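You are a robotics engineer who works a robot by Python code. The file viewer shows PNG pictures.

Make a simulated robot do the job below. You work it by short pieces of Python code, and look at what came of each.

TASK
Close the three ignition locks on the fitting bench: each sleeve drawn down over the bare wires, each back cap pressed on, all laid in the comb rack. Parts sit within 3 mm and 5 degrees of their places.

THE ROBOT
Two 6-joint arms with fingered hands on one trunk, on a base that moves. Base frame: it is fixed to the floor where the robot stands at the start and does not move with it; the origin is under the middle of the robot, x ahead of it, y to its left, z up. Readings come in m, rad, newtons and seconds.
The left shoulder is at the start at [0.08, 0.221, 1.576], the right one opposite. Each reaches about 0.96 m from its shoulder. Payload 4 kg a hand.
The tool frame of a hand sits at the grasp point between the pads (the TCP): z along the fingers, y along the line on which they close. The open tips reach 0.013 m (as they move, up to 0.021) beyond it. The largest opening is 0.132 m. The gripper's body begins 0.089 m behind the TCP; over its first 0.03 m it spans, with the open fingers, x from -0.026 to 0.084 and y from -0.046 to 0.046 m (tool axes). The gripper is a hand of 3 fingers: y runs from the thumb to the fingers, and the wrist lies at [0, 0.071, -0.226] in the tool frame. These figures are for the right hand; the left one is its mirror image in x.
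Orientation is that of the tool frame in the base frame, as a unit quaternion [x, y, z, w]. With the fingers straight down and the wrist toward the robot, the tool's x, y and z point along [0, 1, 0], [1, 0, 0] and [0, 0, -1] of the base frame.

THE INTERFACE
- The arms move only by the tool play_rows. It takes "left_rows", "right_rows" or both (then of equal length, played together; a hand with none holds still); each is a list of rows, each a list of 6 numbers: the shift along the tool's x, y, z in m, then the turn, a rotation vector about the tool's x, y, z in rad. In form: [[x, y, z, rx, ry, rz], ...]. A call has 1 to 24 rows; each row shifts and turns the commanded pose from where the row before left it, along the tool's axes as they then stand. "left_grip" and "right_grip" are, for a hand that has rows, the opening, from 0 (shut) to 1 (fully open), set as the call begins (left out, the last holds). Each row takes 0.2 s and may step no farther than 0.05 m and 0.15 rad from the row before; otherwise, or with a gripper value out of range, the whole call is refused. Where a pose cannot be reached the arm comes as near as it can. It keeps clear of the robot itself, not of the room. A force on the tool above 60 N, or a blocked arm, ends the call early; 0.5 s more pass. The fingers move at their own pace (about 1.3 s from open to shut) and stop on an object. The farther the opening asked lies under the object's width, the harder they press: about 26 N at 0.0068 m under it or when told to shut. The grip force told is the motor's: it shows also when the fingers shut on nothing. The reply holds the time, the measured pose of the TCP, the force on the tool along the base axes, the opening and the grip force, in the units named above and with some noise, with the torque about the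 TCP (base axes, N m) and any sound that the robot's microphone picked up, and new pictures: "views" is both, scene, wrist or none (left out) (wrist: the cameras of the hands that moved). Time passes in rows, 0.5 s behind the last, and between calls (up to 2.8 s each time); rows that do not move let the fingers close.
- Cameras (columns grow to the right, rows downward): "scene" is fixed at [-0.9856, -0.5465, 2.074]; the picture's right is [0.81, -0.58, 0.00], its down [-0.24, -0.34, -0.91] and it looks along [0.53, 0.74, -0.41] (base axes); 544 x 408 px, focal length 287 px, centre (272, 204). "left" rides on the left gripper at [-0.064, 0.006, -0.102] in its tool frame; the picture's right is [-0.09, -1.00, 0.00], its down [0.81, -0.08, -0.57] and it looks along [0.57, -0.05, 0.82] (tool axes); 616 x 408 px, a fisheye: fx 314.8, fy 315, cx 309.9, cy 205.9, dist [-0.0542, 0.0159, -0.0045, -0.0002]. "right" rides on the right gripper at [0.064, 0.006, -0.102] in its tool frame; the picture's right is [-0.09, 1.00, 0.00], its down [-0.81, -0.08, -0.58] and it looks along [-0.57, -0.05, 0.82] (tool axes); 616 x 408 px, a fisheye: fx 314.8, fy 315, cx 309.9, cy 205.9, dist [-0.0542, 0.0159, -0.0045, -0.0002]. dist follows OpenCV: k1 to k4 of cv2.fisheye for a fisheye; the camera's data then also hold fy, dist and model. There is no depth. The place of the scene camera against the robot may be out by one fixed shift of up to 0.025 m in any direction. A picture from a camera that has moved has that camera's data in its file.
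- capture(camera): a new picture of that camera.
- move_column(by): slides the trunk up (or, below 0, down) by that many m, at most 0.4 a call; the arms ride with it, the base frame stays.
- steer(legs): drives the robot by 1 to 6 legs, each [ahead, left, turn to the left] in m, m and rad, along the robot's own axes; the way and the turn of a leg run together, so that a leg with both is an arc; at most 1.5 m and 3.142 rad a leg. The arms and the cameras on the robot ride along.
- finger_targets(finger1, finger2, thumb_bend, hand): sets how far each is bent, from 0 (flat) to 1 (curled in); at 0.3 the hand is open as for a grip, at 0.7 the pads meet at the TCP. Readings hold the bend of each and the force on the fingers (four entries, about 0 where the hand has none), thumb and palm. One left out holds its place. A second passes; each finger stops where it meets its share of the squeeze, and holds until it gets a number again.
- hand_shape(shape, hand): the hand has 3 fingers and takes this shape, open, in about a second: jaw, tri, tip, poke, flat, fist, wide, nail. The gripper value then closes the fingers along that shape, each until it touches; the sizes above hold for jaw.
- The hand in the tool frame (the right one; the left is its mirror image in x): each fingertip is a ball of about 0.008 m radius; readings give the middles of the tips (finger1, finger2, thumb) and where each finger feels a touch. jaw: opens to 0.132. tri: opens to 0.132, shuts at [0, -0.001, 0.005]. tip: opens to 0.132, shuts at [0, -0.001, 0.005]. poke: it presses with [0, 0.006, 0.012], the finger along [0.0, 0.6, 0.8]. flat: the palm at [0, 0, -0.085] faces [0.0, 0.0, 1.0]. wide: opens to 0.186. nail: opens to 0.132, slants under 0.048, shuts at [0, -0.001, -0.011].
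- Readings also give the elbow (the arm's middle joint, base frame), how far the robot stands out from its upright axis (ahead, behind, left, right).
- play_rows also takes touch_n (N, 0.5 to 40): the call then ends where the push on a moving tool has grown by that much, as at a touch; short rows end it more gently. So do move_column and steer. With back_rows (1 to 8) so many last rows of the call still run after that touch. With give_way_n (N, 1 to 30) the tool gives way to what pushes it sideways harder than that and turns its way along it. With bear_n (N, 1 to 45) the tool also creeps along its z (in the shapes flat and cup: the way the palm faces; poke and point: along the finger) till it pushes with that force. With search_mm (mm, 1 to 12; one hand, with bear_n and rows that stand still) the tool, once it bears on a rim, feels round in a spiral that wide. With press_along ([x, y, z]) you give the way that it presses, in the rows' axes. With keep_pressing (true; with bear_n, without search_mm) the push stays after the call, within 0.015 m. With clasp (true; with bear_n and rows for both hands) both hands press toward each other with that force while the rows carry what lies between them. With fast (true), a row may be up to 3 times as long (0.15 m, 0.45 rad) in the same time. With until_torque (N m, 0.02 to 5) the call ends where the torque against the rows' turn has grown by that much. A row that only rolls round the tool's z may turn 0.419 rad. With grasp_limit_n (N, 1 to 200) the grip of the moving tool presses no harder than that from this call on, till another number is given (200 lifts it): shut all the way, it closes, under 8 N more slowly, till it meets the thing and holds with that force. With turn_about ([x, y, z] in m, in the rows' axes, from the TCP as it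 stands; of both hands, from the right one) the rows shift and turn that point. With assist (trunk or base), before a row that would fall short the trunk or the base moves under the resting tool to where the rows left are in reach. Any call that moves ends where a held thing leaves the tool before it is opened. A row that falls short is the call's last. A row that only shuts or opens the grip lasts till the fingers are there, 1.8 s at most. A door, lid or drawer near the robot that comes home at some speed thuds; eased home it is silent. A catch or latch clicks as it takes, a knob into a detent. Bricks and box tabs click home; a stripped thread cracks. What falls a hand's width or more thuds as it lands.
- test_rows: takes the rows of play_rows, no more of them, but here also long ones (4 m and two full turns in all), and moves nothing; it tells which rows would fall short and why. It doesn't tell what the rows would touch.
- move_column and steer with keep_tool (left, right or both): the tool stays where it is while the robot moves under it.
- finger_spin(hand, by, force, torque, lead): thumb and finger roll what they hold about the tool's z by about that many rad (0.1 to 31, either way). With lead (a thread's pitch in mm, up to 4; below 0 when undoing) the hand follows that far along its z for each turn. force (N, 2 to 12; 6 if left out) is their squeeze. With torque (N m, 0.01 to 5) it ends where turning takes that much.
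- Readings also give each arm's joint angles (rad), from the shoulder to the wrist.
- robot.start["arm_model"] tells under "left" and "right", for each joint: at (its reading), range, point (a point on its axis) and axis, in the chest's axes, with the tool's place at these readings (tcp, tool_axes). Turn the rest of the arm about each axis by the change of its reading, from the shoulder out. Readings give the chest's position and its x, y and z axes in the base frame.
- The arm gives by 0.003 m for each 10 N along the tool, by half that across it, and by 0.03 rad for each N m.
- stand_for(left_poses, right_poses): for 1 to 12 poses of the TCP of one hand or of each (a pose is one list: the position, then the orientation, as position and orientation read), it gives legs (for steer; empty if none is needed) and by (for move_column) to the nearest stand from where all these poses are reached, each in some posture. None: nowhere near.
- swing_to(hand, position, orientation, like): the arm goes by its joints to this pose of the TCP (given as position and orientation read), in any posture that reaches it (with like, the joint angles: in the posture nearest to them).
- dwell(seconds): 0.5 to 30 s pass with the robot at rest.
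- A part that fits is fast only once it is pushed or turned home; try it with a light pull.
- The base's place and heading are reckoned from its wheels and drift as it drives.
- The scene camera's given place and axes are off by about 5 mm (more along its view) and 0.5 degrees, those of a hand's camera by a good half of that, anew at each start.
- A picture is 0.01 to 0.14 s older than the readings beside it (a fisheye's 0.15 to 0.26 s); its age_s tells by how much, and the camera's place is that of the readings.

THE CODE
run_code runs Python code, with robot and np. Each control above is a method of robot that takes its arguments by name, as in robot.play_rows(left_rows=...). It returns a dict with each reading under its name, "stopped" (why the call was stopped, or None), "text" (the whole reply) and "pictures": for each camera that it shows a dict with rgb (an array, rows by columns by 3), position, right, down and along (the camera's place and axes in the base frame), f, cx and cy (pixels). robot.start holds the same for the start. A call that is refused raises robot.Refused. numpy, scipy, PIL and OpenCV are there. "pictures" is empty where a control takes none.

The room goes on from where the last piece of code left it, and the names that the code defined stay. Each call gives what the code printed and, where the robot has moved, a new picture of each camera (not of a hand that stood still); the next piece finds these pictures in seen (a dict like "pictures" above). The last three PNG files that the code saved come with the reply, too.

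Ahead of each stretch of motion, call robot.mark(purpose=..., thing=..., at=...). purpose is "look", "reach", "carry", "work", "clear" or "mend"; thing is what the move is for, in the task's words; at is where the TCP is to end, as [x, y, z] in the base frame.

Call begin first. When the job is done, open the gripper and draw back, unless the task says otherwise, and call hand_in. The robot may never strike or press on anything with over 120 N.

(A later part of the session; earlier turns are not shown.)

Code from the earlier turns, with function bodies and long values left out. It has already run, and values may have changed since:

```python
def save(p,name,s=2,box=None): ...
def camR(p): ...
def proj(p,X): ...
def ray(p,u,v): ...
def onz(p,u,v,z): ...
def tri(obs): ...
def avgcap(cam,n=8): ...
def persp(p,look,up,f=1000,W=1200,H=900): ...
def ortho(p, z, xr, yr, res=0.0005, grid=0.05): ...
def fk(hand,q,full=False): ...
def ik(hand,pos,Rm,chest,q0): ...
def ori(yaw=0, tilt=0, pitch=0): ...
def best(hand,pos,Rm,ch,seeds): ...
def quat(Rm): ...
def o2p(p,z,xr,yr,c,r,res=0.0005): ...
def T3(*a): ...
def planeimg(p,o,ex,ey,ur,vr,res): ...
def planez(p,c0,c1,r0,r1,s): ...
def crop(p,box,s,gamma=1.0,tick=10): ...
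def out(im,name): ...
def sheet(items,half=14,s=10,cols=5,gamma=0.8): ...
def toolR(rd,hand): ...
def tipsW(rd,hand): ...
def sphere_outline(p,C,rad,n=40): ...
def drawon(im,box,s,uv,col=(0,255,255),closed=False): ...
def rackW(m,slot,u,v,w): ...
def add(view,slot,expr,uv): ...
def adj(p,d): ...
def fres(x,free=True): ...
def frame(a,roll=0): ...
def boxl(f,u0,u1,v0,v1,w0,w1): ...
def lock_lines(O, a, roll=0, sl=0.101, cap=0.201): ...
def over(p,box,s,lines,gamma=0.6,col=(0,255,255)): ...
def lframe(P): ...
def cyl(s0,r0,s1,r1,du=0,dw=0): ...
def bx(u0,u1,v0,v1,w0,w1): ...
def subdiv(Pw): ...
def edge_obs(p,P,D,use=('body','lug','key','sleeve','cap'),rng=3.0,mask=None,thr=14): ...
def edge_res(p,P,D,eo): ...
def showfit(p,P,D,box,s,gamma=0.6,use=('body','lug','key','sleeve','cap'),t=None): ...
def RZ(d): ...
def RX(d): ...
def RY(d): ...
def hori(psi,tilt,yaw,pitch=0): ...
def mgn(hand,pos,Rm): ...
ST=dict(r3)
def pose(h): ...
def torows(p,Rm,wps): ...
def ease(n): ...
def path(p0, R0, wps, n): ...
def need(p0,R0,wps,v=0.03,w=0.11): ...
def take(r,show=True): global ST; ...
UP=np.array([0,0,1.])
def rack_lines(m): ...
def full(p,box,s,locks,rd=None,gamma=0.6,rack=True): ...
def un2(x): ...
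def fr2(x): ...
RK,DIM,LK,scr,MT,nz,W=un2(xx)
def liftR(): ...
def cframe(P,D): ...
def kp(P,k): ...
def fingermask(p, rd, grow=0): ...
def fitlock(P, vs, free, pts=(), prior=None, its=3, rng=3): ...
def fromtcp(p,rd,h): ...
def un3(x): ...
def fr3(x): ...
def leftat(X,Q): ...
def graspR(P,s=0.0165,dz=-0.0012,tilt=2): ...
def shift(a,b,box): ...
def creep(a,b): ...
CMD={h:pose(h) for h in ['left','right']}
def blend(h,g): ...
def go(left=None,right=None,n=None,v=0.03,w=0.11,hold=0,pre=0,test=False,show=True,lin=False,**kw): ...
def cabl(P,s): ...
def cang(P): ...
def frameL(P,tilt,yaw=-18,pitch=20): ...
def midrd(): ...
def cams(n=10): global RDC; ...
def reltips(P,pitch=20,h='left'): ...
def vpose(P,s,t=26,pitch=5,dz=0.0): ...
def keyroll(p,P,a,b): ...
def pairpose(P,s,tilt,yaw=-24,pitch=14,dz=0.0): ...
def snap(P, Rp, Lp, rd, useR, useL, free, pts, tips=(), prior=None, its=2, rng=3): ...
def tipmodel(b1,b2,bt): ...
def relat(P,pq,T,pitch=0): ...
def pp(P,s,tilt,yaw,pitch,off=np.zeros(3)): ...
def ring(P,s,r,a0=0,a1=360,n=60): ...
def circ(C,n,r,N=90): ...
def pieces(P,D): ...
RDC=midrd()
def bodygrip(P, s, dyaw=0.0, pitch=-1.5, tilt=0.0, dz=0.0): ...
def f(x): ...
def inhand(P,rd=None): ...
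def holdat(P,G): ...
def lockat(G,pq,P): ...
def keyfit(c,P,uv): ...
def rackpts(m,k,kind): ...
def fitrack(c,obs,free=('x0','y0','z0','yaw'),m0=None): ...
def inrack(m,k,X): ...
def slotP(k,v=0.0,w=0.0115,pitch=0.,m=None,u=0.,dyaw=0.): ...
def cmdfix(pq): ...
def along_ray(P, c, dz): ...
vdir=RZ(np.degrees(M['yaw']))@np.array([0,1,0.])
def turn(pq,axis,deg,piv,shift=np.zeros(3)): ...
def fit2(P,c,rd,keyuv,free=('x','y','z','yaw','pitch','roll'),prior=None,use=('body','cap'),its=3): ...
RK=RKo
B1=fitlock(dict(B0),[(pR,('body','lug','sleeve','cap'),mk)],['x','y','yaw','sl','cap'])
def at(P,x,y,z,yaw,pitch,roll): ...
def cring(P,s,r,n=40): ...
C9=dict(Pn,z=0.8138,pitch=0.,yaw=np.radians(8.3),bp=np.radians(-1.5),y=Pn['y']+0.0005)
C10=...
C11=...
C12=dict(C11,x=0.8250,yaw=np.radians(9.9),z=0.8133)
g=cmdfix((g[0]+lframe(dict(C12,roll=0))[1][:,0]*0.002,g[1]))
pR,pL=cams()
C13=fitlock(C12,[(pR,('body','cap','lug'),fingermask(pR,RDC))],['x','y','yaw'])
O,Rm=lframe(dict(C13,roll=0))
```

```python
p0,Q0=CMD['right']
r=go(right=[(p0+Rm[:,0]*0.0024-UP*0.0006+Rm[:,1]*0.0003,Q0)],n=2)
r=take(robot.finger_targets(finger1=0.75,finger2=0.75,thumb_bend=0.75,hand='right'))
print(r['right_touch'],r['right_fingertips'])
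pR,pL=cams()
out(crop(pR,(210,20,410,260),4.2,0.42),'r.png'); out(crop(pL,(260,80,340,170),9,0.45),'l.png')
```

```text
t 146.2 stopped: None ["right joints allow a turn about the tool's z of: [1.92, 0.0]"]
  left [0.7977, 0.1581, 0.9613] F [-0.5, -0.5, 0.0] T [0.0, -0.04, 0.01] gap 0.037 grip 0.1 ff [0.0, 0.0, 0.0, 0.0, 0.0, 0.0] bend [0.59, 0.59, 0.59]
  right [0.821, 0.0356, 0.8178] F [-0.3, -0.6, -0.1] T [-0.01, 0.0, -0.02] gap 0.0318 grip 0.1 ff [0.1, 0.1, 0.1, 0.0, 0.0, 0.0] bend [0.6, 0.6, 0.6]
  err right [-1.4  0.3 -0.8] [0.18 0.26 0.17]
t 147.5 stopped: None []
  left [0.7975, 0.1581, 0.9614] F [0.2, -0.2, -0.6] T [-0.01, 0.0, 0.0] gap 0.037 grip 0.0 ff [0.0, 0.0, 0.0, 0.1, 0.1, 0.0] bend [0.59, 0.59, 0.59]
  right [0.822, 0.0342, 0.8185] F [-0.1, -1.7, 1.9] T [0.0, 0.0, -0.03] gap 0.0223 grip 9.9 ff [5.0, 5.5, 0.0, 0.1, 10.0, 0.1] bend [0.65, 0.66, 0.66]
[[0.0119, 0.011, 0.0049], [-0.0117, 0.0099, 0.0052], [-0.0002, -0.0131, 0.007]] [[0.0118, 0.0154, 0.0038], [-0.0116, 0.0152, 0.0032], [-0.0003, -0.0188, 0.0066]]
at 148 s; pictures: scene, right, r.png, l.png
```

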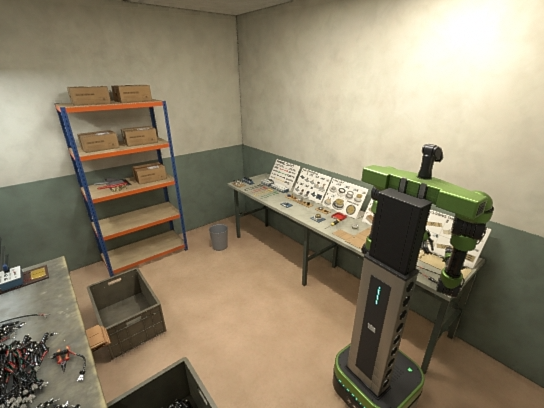

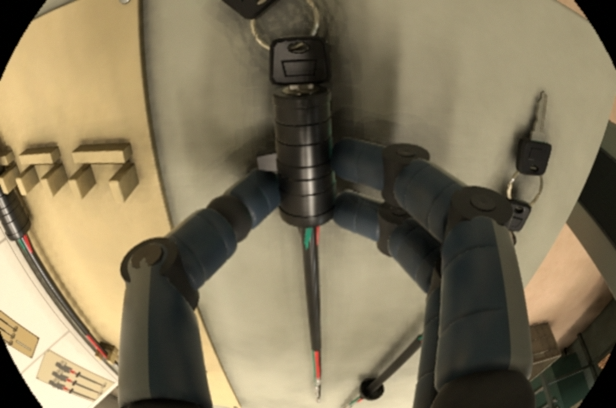

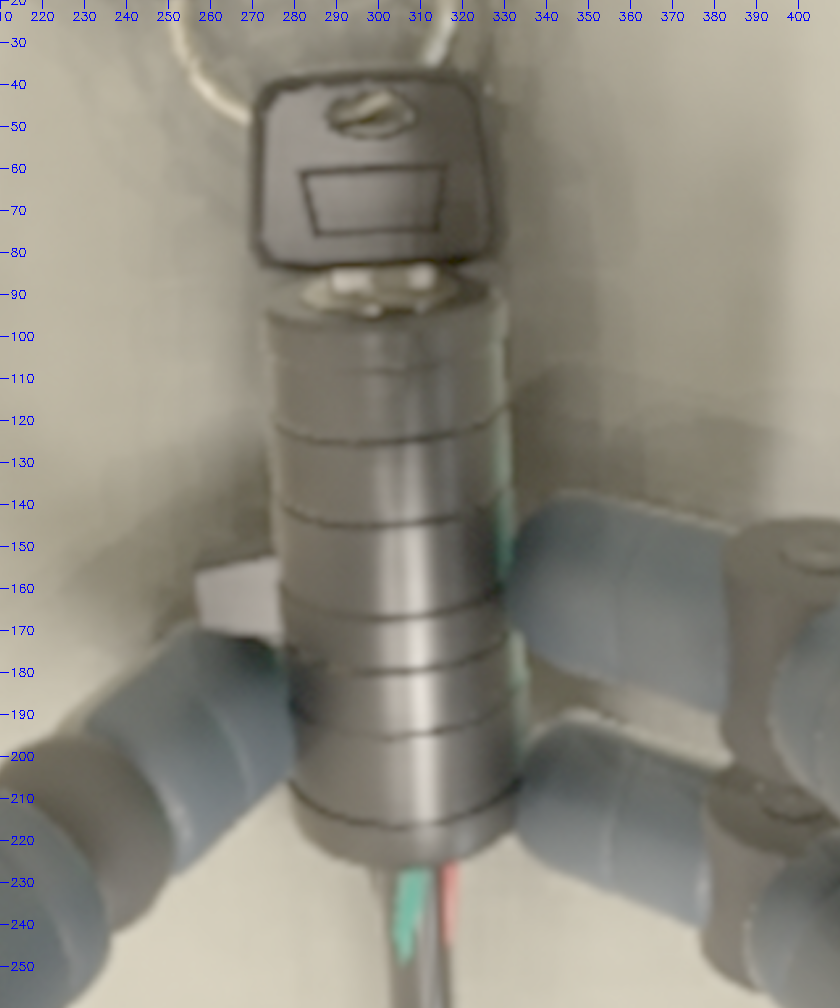

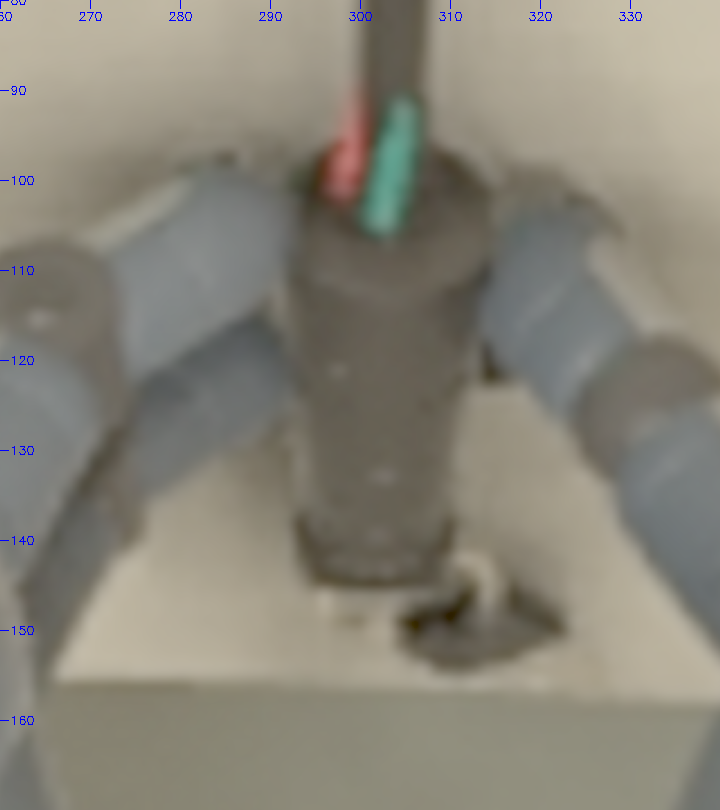

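```python
C14=fit2(dict(C13,x=0.829,yaw=np.radians(10.5),roll=np.radians(-3),z=0.8125,pitch=np.radians(1.5)),pR,RDC,[(282,61),(315.5,60),(285.5,75.5),(314,75)],prior=dict(roll=0.3,z=0.001,pitch=0.03))
O,Rm=lframe(dict(C14,roll=0)); print((tipsW(RDC,'right')-O)@Rm*1000)
G=inhand(C14); RKc=dict(RK,x0=RK['x0']-0.0008,y0=RK['y0']+0.0003,z0=RK['z0']+0.0007)
w1=holdat(dict(C14,z=0.833,pitch=np.radians(4),yaw=np.radians(8)),G)
w2=holdat(dict(C14,x=0.86,y=0.002,z=0.872,pitch=np.radians(11),roll=0.,yaw=np.radians(4)),G)
w3=holdat(slotP(1,-0.012,0.066,12,RKc),G); w4=holdat(slotP(1,0.004,0.032,13,RKc),G)
ws=[cmdfix(w) for w in (w1,w2,w3,w4)]
print([round(mgn('right',*w),3) for w in ws+[holdat(slotP(1),G)]])
```

```text
{'x': 0.8299, 'y': -0.0019, 'z': 0.8121, 'yaw': 9.7, 'pitch': 1.3, 'roll': -5.1} rms 0.41
[[-16.1468  25.0326   1.273 ]
 [-17.202   48.4133   1.7065]
 [ 17.4376  38.9126  -0.5479]]
[np.float64(0.066), np.float64(0.121), np.float64(0.087), np.float64(0.118), np.float64(0.229)]
at 148 s; pictures: none, as the robot has not moved
```

```python
robot.mark(purpose='carry',thing='second ignition lock to the comb rack',at=holdat(slotP(1),G)[0].tolist())
r=go(right=ws,n=19)
print(r['right_touch'])
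pR,pL=cams(15)
Pn=lockat(G,(RDC['right_position'],toolR(RDC,'right')),dict(C14,bp=np.radians(-17),by=0.))
out(full(pR,(150,0,520,400),2.6,[Pn],None,gamma=0.6),'r.png'); out(full(pL,(360,0,616,200),4.2,[Pn],None,gamma=0.7),'l.png'); out(crop(pR,(170,20,470,140),4,0.6),'r2.png')
```

```text
t 151.8 stopped: None ["right joints allow a turn about the tool's z of: [5.934, 0.0]"]
  left [0.7977, 0.1583, 0.9613] F [0.6, -0.3, 0.8] T [-0.01, -0.02, 0.0] gap 0.037 grip 0.0 ff [0.1, 0.0, 0.0, 0.0, 0.0, 0.0] bend [0.59, 0.59, 0.59]
  right [0.9658, 0.0778, 0.8526] F [0.1, 0.6, -1.2] T [-0.02, 0.0, 0.02] gap 0.0222 grip 9.9 ff [5.0, 4.4, 0.0, 0.1, 9.6, 0.0] bend [0.66, 0.66, 0.66]
  err right [-0.1  0.7 -0.1] [-0.38 -0.05 -0.02]
[[0.0119, 0.0114, 0.0051], [-0.0113, 0.0104, 0.0053], [-0.0003, -0.0128, 0.0069]]
at 152 s; pictures: scene, right, r.png, l.png, r2.png
```

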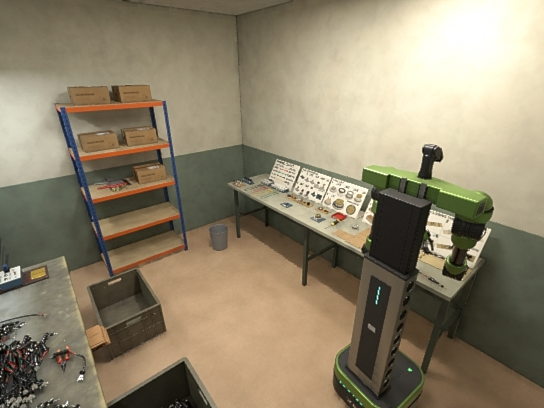

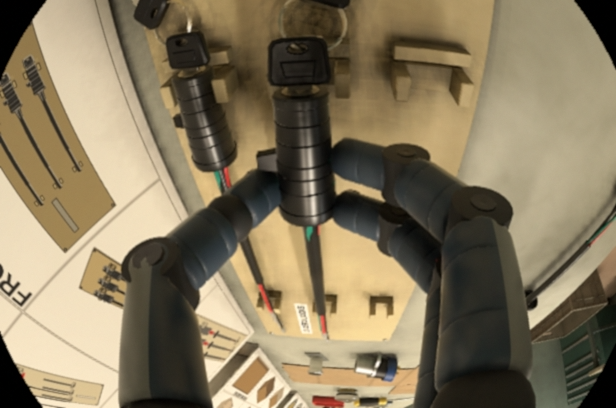

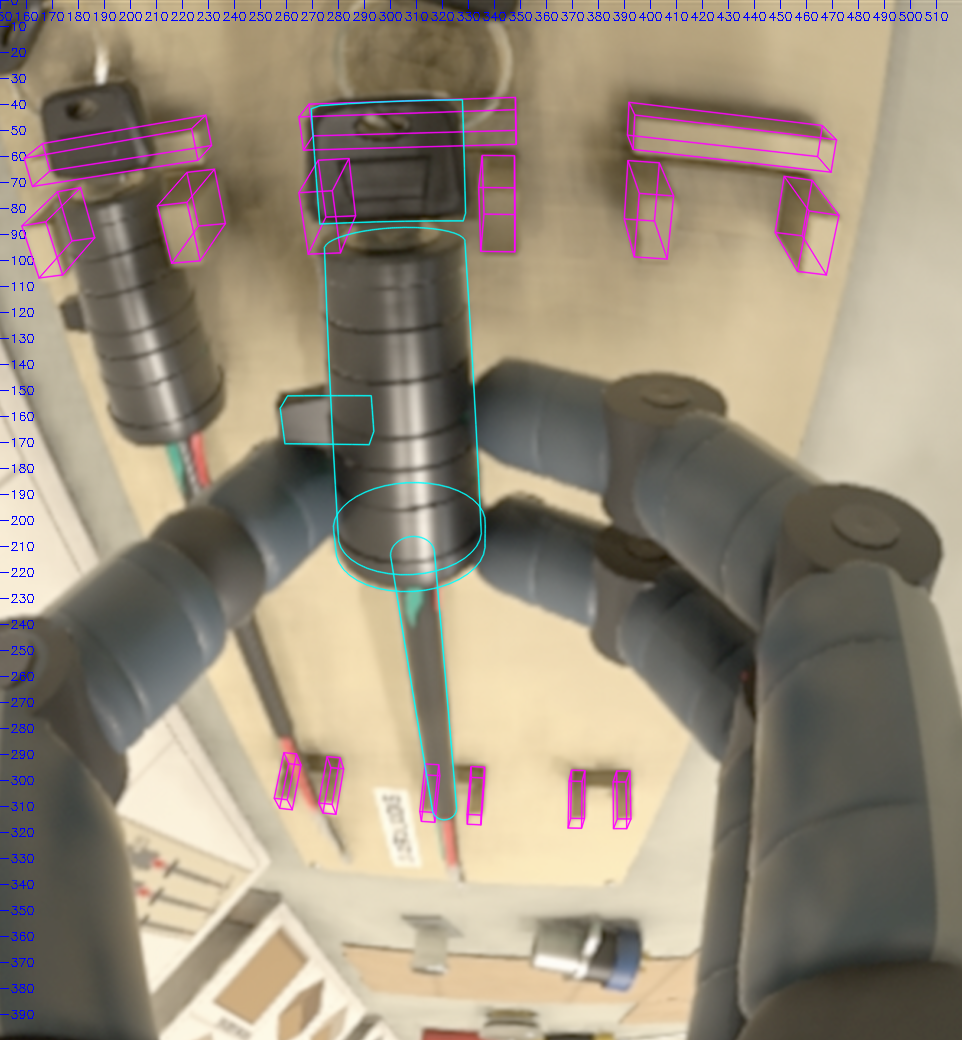

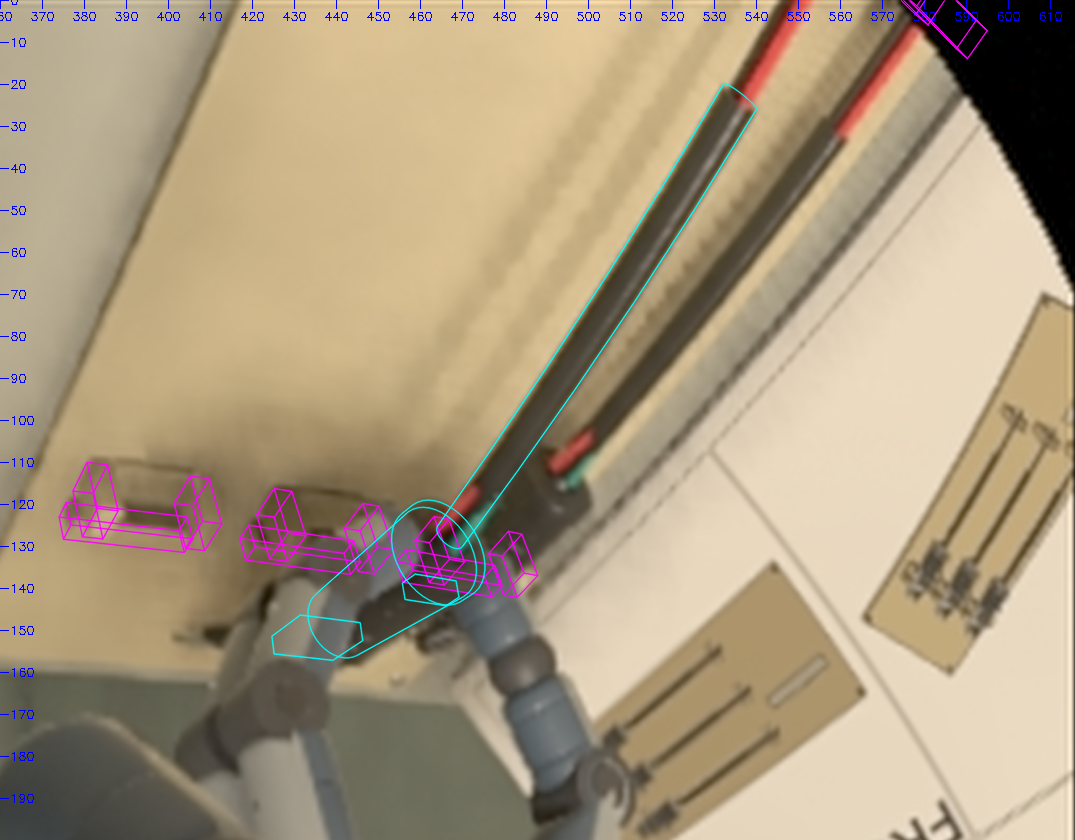

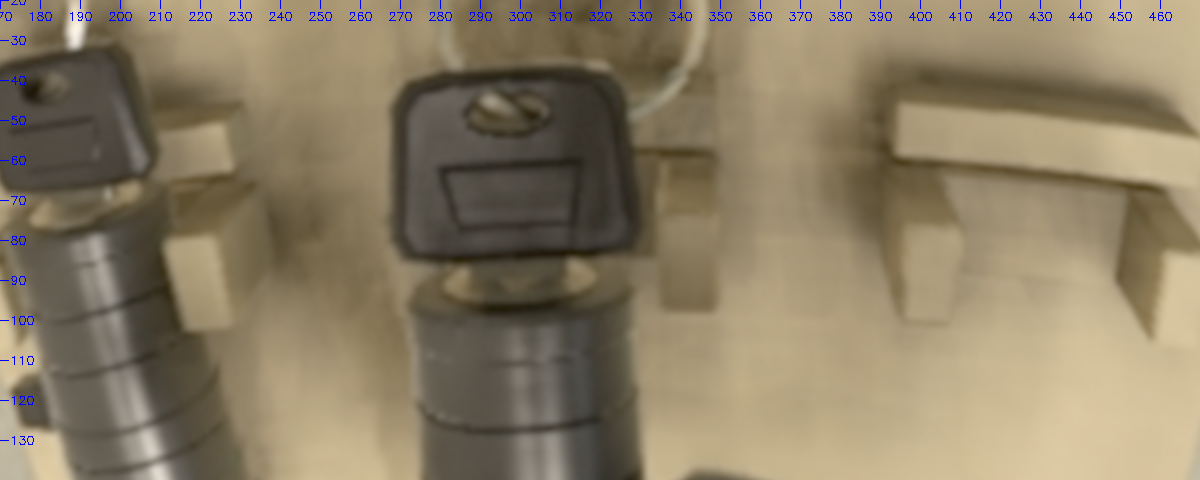

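```python
ob=[(2,'stop',[None,(226.5,50.5),None,(228.5,63)]),(2,'post',[None,None,(211,79.3),(223.5,77.5)]),(1,'post',[None,None,(335,73),(349,73)]),(1,'stop',[None,None,None,(348,57)]),
    (0,'stop',[(394,44.5),None,(393.5,59),None]),(0,'post',[(396,77),(410,78),(460,81.5),None])]
M=fitrack(pR,ob,('x0','y0','z0'))
C15=fit2(Pn,pR,RDC,[(280.5,62),(315.5,60.3),(284.5,77.5),(313.5,76)],prior=dict(roll=0.2,z=0.0015,pitch=0.05))
C16,q,cR,cL=snap(C15,pR,pL,RDC,('sleeve',),('sleeve',),['by','bp','sl'],[('L','sb',536,23)],its=2)
for nm,X in [('front',kp(C16,'front')),('back',kp(C16,'back')),('sb',kp(C16,'sb')),('220',cabl(C16,0.220))]: print(nm,inrack(M,1,X))
print([inrack(M,1,X) for X in tipsW(RDC,'right')])
RKo=RK; RK=M; out(full(pR,(290,270,400,350),9,[C16],None,gamma=0.7),'r.png'); RK=RKo
```

```text
{'x0': np.float64(-0.39), 'y0': np.float64(1.0), 'z0': np.float64(-1.06)} rms 0.75
{'x': 0.9707, 'y': 0.0417, 'z': 0.8406, 'yaw': 4.3, 'pitch': 9.7, 'roll': 6.7} rms 0.34
{'x': 0.9707, 'y': 0.0417, 'z': 0.8406, 'yaw': 4.3, 'pitch': 9.7, 'roll': 6.7, 'sl': 0.052, 'cap': 0.1538, 'cu': 0.0, 'cw': 0.0, 'by': 1.3, 'bp': -14.1, 'shut': 1.0} rms 0.30 dl [-0.0003 -0.0001 -0.0003  0.0002  0.0008 -0.0004]
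front [-0.2  3.7 35.3]
back [-0.3 49.7 43.2]
sb [  0.2 181.5  32.9]
220 [  0.4 222.6  29.7]
[array([-16.6,  28.7,  39.2]), array([-17.7,  51.5,  44.6]), array([17. , 42. , 43.4])]
at 152 s; pictures: r.png
```

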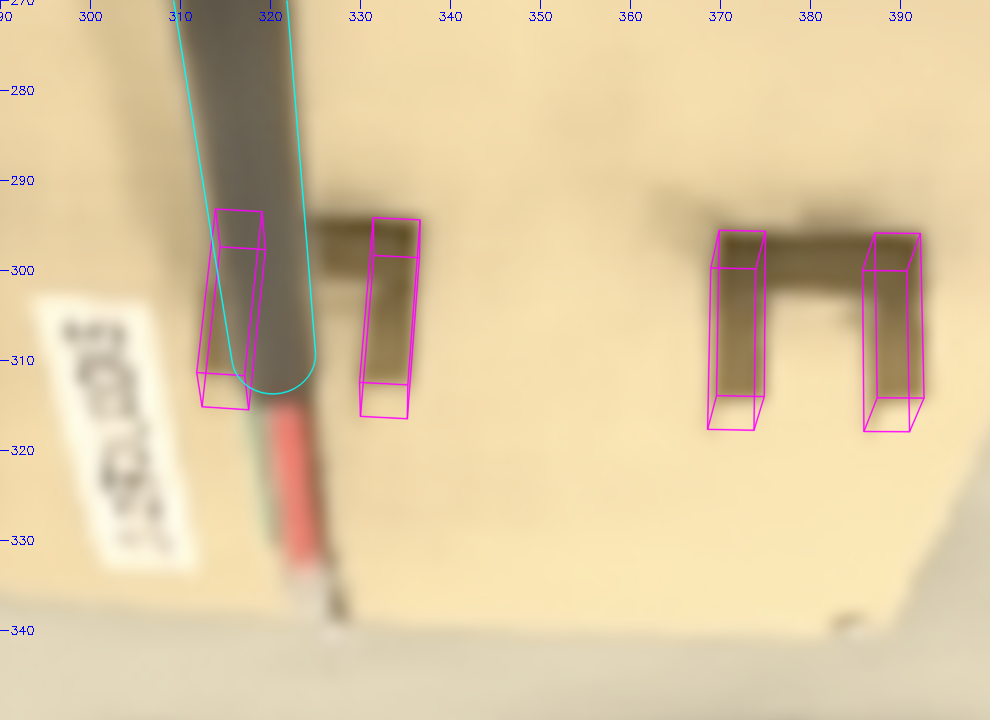

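```python
G=inhand(C16)
def sP(k,v,w,pitch,m,roll=1.,**kw): return dict(slotP(k,v,w,pitch,m,**kw),roll=np.radians(roll))
w5=cmdfix(holdat(sP(1,0.003,0.023,5,M,2),G)); w6=cmdfix(holdat(sP(1,0.0025,0.0115,0.5,M),G))
print(np.degrees(np.arcsin(-w6[1][2,1])),[inrack(M,1,X) for X in w6[0]+np.array(ST['right_fingertips'])@w6[1].T])
r=go(right=[w5,w6],n=9,touch_n=2.5)
print(r['right_touch'])
pR,pL=cams(15)
Pn=lockat(G,(RDC['right_position'],toolR(RDC,'right')),dict(C16,bp=np.radians(-1.5),by=0.))
print(inrack(M,1,kp(Pn,'front')),inrack(M,1,kp(Pn,'back')))
out(crop(pR,(140,0,480,260),3.6,0.5),'r.png'); out(full(pL,(400,80,520,170),9,[Pn],None,gamma=0.5,rack=False),'l.png')
```

```text
1.4754071684185623 [array([-16.3,  27.5,  13. ]), array([-17.1,  50.9,  14.8]), array([17.4, 41.2, 11.7])]
t 154.6 stopped: stopped in row 9 (right hand): the force on the tool changed by as much as was asked; the commanded pose now lies on the row's line, as far along as the tool got ["right joints allow a turn about the tool's z of: [1.745, 0.0]", "stopped in row 9 (right hand): the force on the tool changed by as much as was asked; the commanded pose now lies on the row's line, as far along as the tool got"]
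  left [0.7978, 0.1584, 0.9612] F [-0.8, -0.5, 0.2] T [0.0, 0.0, 0.02] gap 0.037 grip 0.2 ff [0.0, 0.0, 0.0, 0.0, 0.0, 0.1] bend [0.59, 0.59, 0.59]
  right [0.9672, 0.0782, 0.8233] F [-0.4, -0.6, 0.5] T [-0.02, -0.03, 0.0] gap 0.0222 grip 9.2 ff [5.2, 4.2, 0.0, 0.0, 9.9, 0.0] bend [0.66, 0.66, 0.66]
  err right [0.5 0.7 0.2] [0.09 0.08 0.14]
[[0.0125, 0.0112, 0.0053], [-0.0114, 0.0091, 0.0051], [-0.0001, -0.0139, 0.007]]
[ 0.6  2.9 11.5] [ 0.5 49.5 12.2]
at 155 s; pictures: scene, right, r.png, l.png
```

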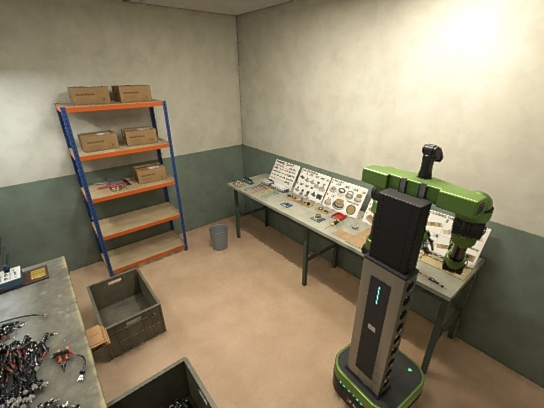

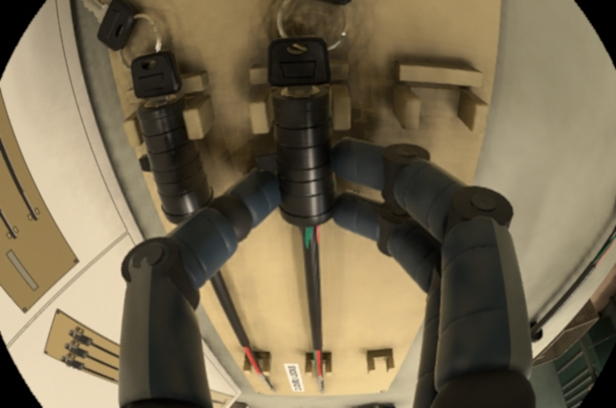

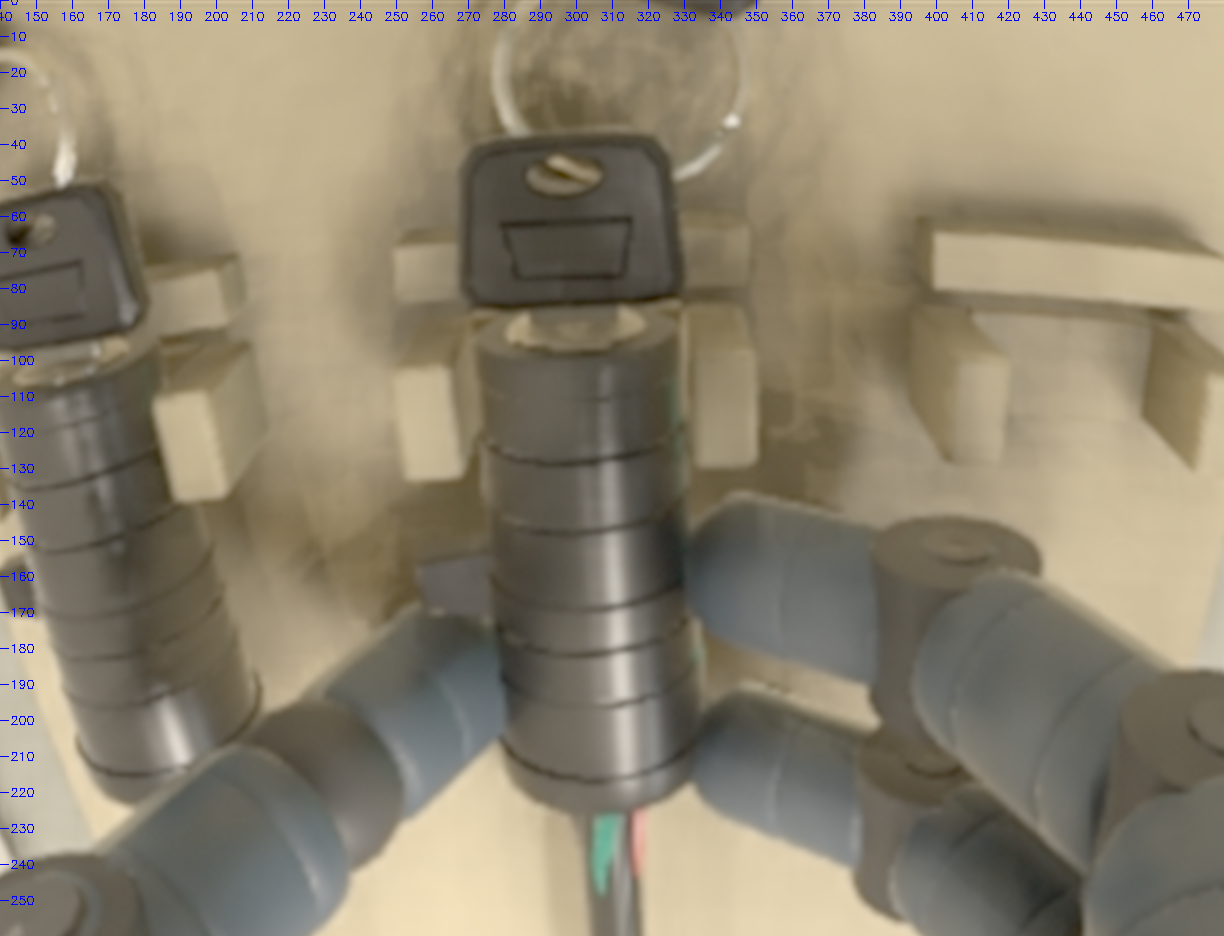

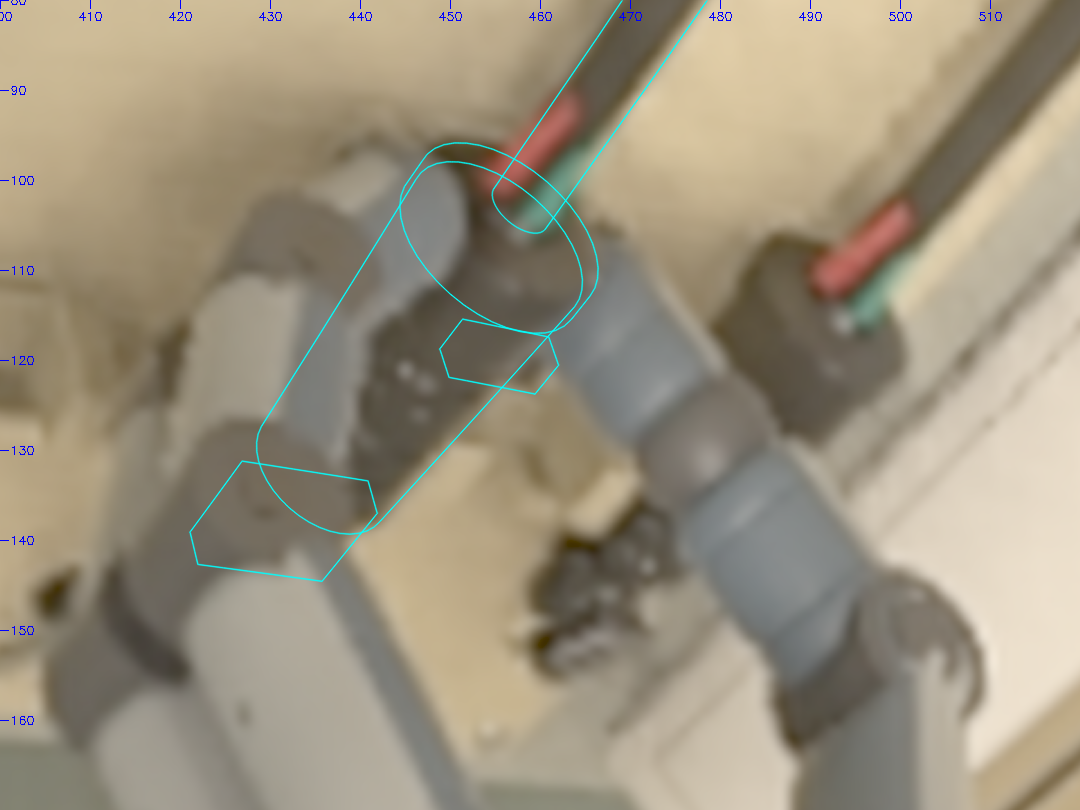

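```python
C17=fit2(Pn,pR,RDC,[(279.5,62),(315.5,60.7),(283.5,77),(313.3,76.3)],prior=dict(roll=0.2,z=0.001,pitch=0.03))
ob=[(2,'stop',[None,(201.5,74.5),None,(202.5,90.5)]),(1,'post',[(250,102.5),(265.5,102),(333.5,97),(349,96.5)]),(1,'stop',[(249.5,68),None,(250.3,84),(347.5,80.5)]),
    (0,'stop',[(399,64.5),None,(399,80.5),None]),(2,'post',[None,None,(183,110),(198,107.5)])]
M=fitrack(pR,ob,('x0','y0','z0')); print(inrack(M,1,kp(C17,'front')),inrack(M,1,kp(C17,'back')))
```

```text
{'x': 0.9713, 'y': 0.0403, 'z': 0.819, 'yaw': 4.0, 'pitch': -1.2, 'roll': -3.1} rms 0.50
{'x0': np.float64(0.68), 'y0': np.float64(-0.16), 'z0': np.float64(0.02)} rms 0.69
[-0.6  3.5 12.6] [-0.5 50.1 11.6]
at 155 s; pictures: none, as the robot has not moved
```

```python
p0,Q0=CMD['right']
ws=[(p0-vdir*0.001*(i+1)+UP*0.0002,Q0) for i in range(4)]
r=go(right=ws,lin=True,n=4,hold=2,touch_n=2.5)
print(r['right_touch'],r['right_fingertips'])
pR,pL=cams(15)
out(crop(pR,(140,0,480,260),3.6,0.5),'r.png')
```

```text
t 156.2 stopped: stopped in row 6 (right hand): the force on the tool changed by as much as was asked; the commanded pose now lies on the row's line, as far along as the tool got ["right joints allow a turn about the tool's z of: [1.745, 0.0]", "stopped in row 6 (right hand): the force on the tool changed by as much as was asked; the commanded pose now lies on the row's line, as far along as the tool got"]
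  left [0.7976, 0.1586, 0.9613] F [-0.4, 0.1, 0.1] T [0.01, 0.02, -0.02] gap 0.037 grip 0.1 ff [0.1, 0.1, 0.1, 0.0, 0.1, 0.0] bend [0.59, 0.59, 0.59]
  right [0.9673, 0.075, 0.8249] F [-0.3, 2.4, -0.1] T [0.06, 0.02, 0.0] gap 0.0222 grip 10.0 ff [5.2, 4.4, 0.1, 0.0, 9.9, 0.1] bend [0.66, 0.66, 0.66]
  err right [-0.2  0.8  1.4] [0.08 0.09 0.  ]
[[0.0126, 0.0112, 0.0048], [-0.0109, 0.0095, 0.0057], [0.001, -0.0132, 0.0075]] [[0.0118, 0.0154, 0.0038], [-0.0116, 0.0152, 0.0032], [-0.0003, -0.0188, 0.0066]]
at 156 s; pictures: scene, r.png
```

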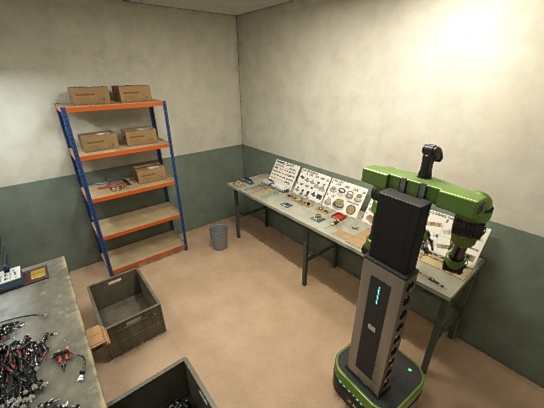

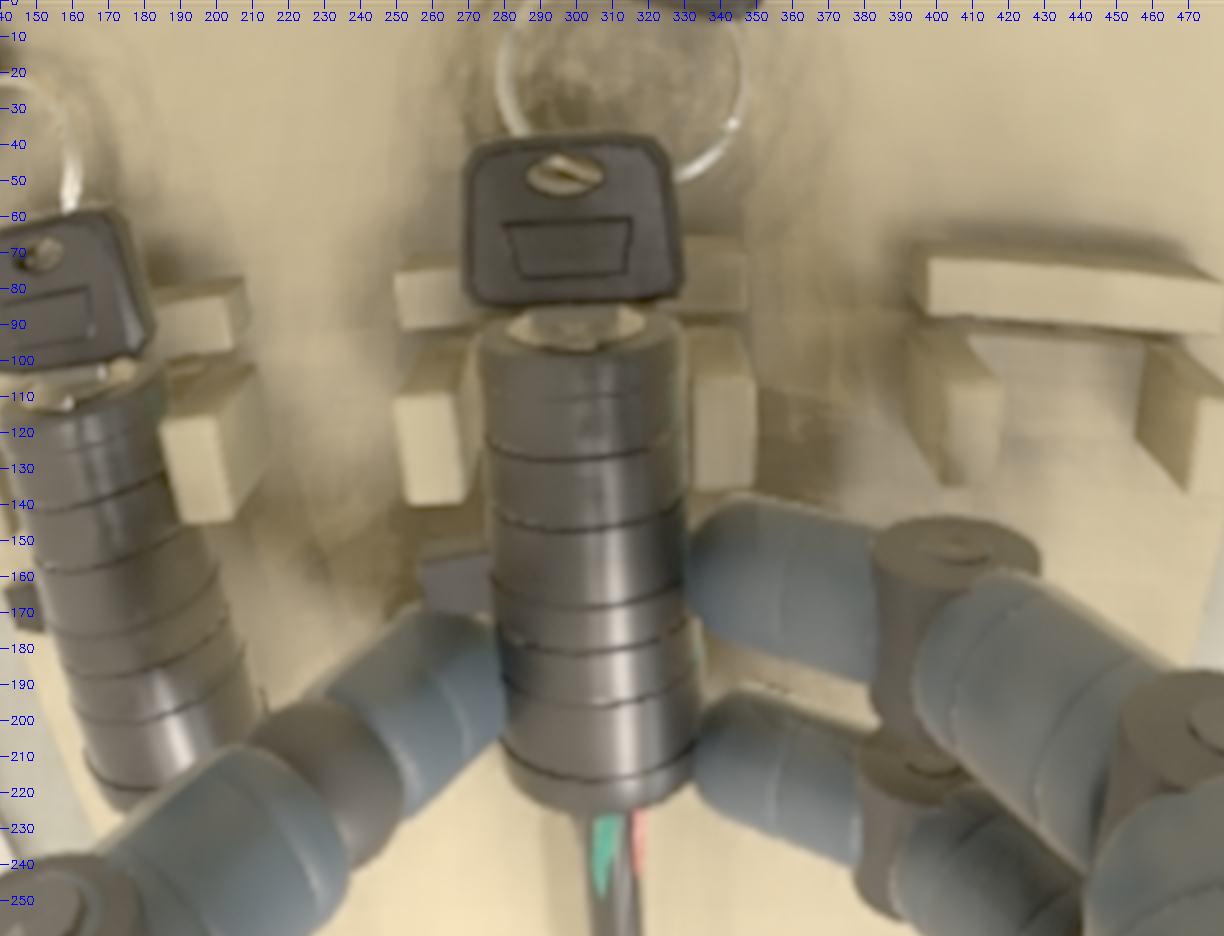

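```python
p0,Q0=CMD['right']
tg=p0+np.array([-0.002,0.003,0.035])
robot.mark(purpose='clear',thing='second ignition lock in the comb rack',at=tg.tolist())
r=take(robot.finger_targets(finger1=0.628,finger2=0.625,thumb_bend=0.615,hand='right'))
print(r['right_touch'],r['right_fingertips'])
pR,pL=cams(15)
out(crop(pR,(140,0,480,260),3.6,0.5),'r.png')
```

```text
t 157.6 stopped: None []
  left [0.7976, 0.1583, 0.9613] F [0.8, -0.1, -0.4] T [0.04, 0.02, -0.01] gap 0.037 grip 0.0 ff [0.1, 0.1, 0.0, 0.1, 0.0, 0.0] bend [0.59, 0.59, 0.59]
  right [0.9665, 0.0752, 0.8241] F [0.2, 0.0, -0.7] T [0.04, 0.01, 0.0] gap 0.0325 grip 0.1 ff [0.0, 0.1, 0.1, 0.1, 0.1, 0.1] bend [0.62, 0.62, 0.6]
Traceback (most recent call last):
  File "code138", line 6, in <module>
    print(r['right_touch'],r['right_fingertips'])
          ~^^^^^^^^^^^^^^^
KeyError: 'right_touch'
at 158 s; pictures: scene, right
```

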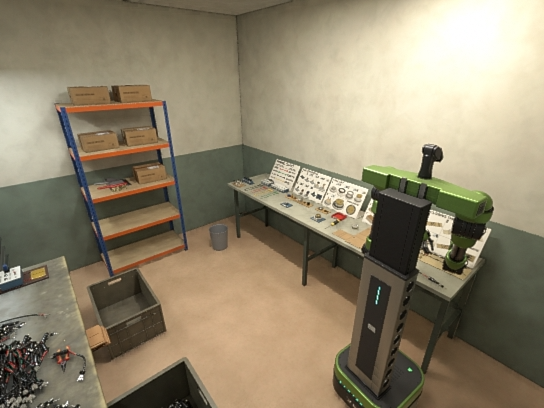

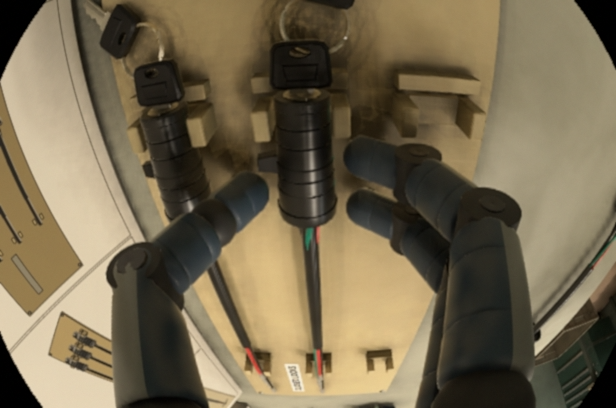

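```python
pR,pL=cams(15)
out(crop(pR,(140,0,480,260),3.6,0.5),'r.png'); out(crop(pR,(250,30,360,190),6,0.4),'r2.png')
```

```text
at 158 s; pictures: r.png, r2.png
```

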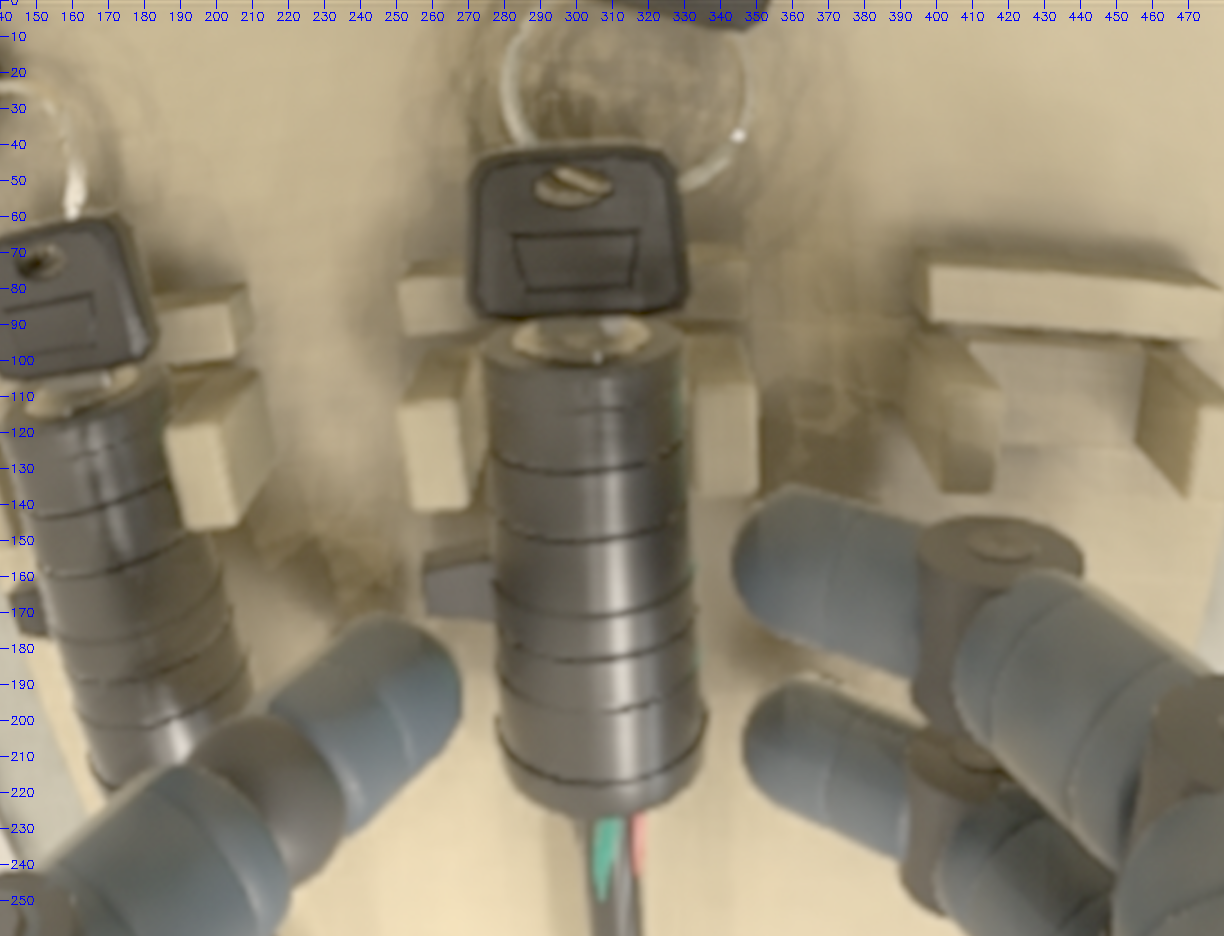

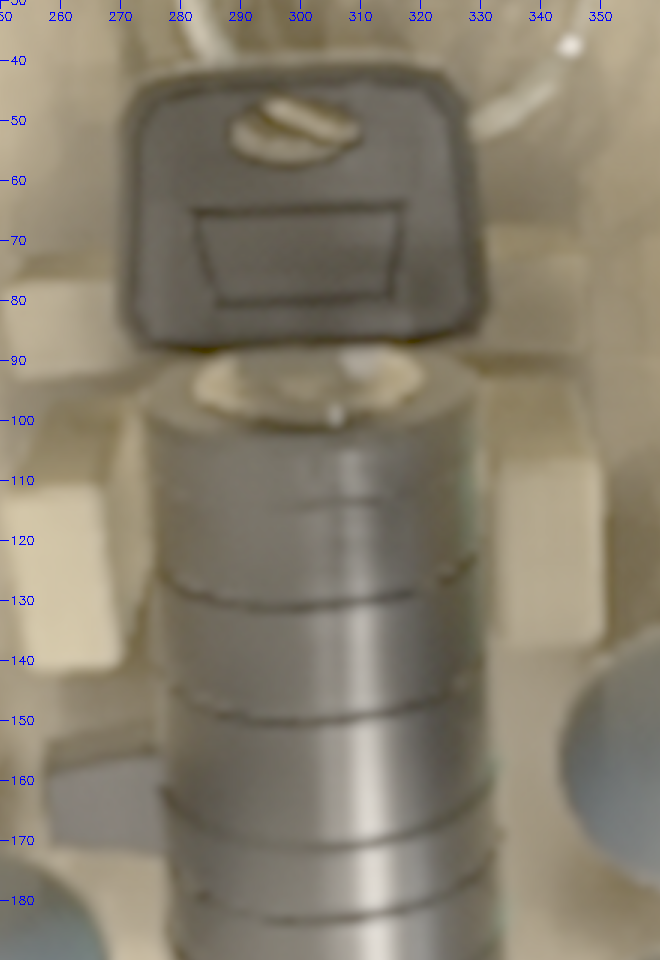

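```python
LK['C']=slotP(1,m=M)
B0=dict(B1,x=0.7210,y=0.0475,by=0.,bp=0.,pitch=0.,sl=0.101,cap=0.201,cu=0,cw=0,roll=np.radians(-6))
gB=bodygrip(B0,0.0163,0,-1.5,0.5,-0.0002); hov=(gB[0]+UP*0.035,gB[1])
p0,Q0=CMD['right']
r=go(right=[(tg,Q0)],n=4,show=False); print(r['right_wrist_force'],r['stopped'])
robot.mark(purpose='reach',thing='third ignition lock',at=gB[0].tolist())
r=go(right=[(np.array([0.90,0.07,0.885]),hori(4,2,0,1)),(gB[0]+[0.04,0,0.06],hori(-2,1,0,0)),hov],n=11,right_grip=0.21)
pR,pL=cams()
B2=fitlock(B0,[(pR,('body','lug','sleeve','cap'),fingermask(pR,RDC))],['x','y','yaw','cap'])
out(full(pR,(0,0,616,408),2,[B2],None,gamma=0.7,rack=False),'r.png'); out(crop(pL,(360,0,616,200),4.5,0.6),'l.png')
```

```text
[-0.5, 0.3, -0.1] None
t 161.5 stopped: None ["right joints allow a turn about the tool's z of: [1.222, -0.349]"]
  left [0.7976, 0.1581, 0.9613] F [-0.4, -0.2, -0.1] T [0.0, -0.02, 0.0] gap 0.037 grip 0.1 ff [0.0, 0.1, 0.0, 0.1, 0.0, 0.0] bend [0.59, 0.59, 0.59]
  right [0.7213, 0.0629, 0.8535] F [-0.5, 0.6, 0.0] T [-0.03, 0.02, -0.04] gap 0.0282 grip 0.0 ff [0.0, 0.0, 0.1, 0.0, 0.1, 0.1] bend [0.62, 0.62, 0.61]
  err right [-0.6 -0.8  0.5] [-0.   -0.26 -0.06]
{'x': 0.7186, 'y': 0.0448, 'z': 0.8132, 'yaw': -4.1, 'pitch': 0.0, 'roll': -6.0, 'sl': 0.101, 'cap': 0.197, 'cu': 0.0, 'cw': 0.0, 'by': 0.0, 'bp': 0.0} rms 0.39 [202]
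at 162 s; pictures: scene, right, r.png, l.png
```

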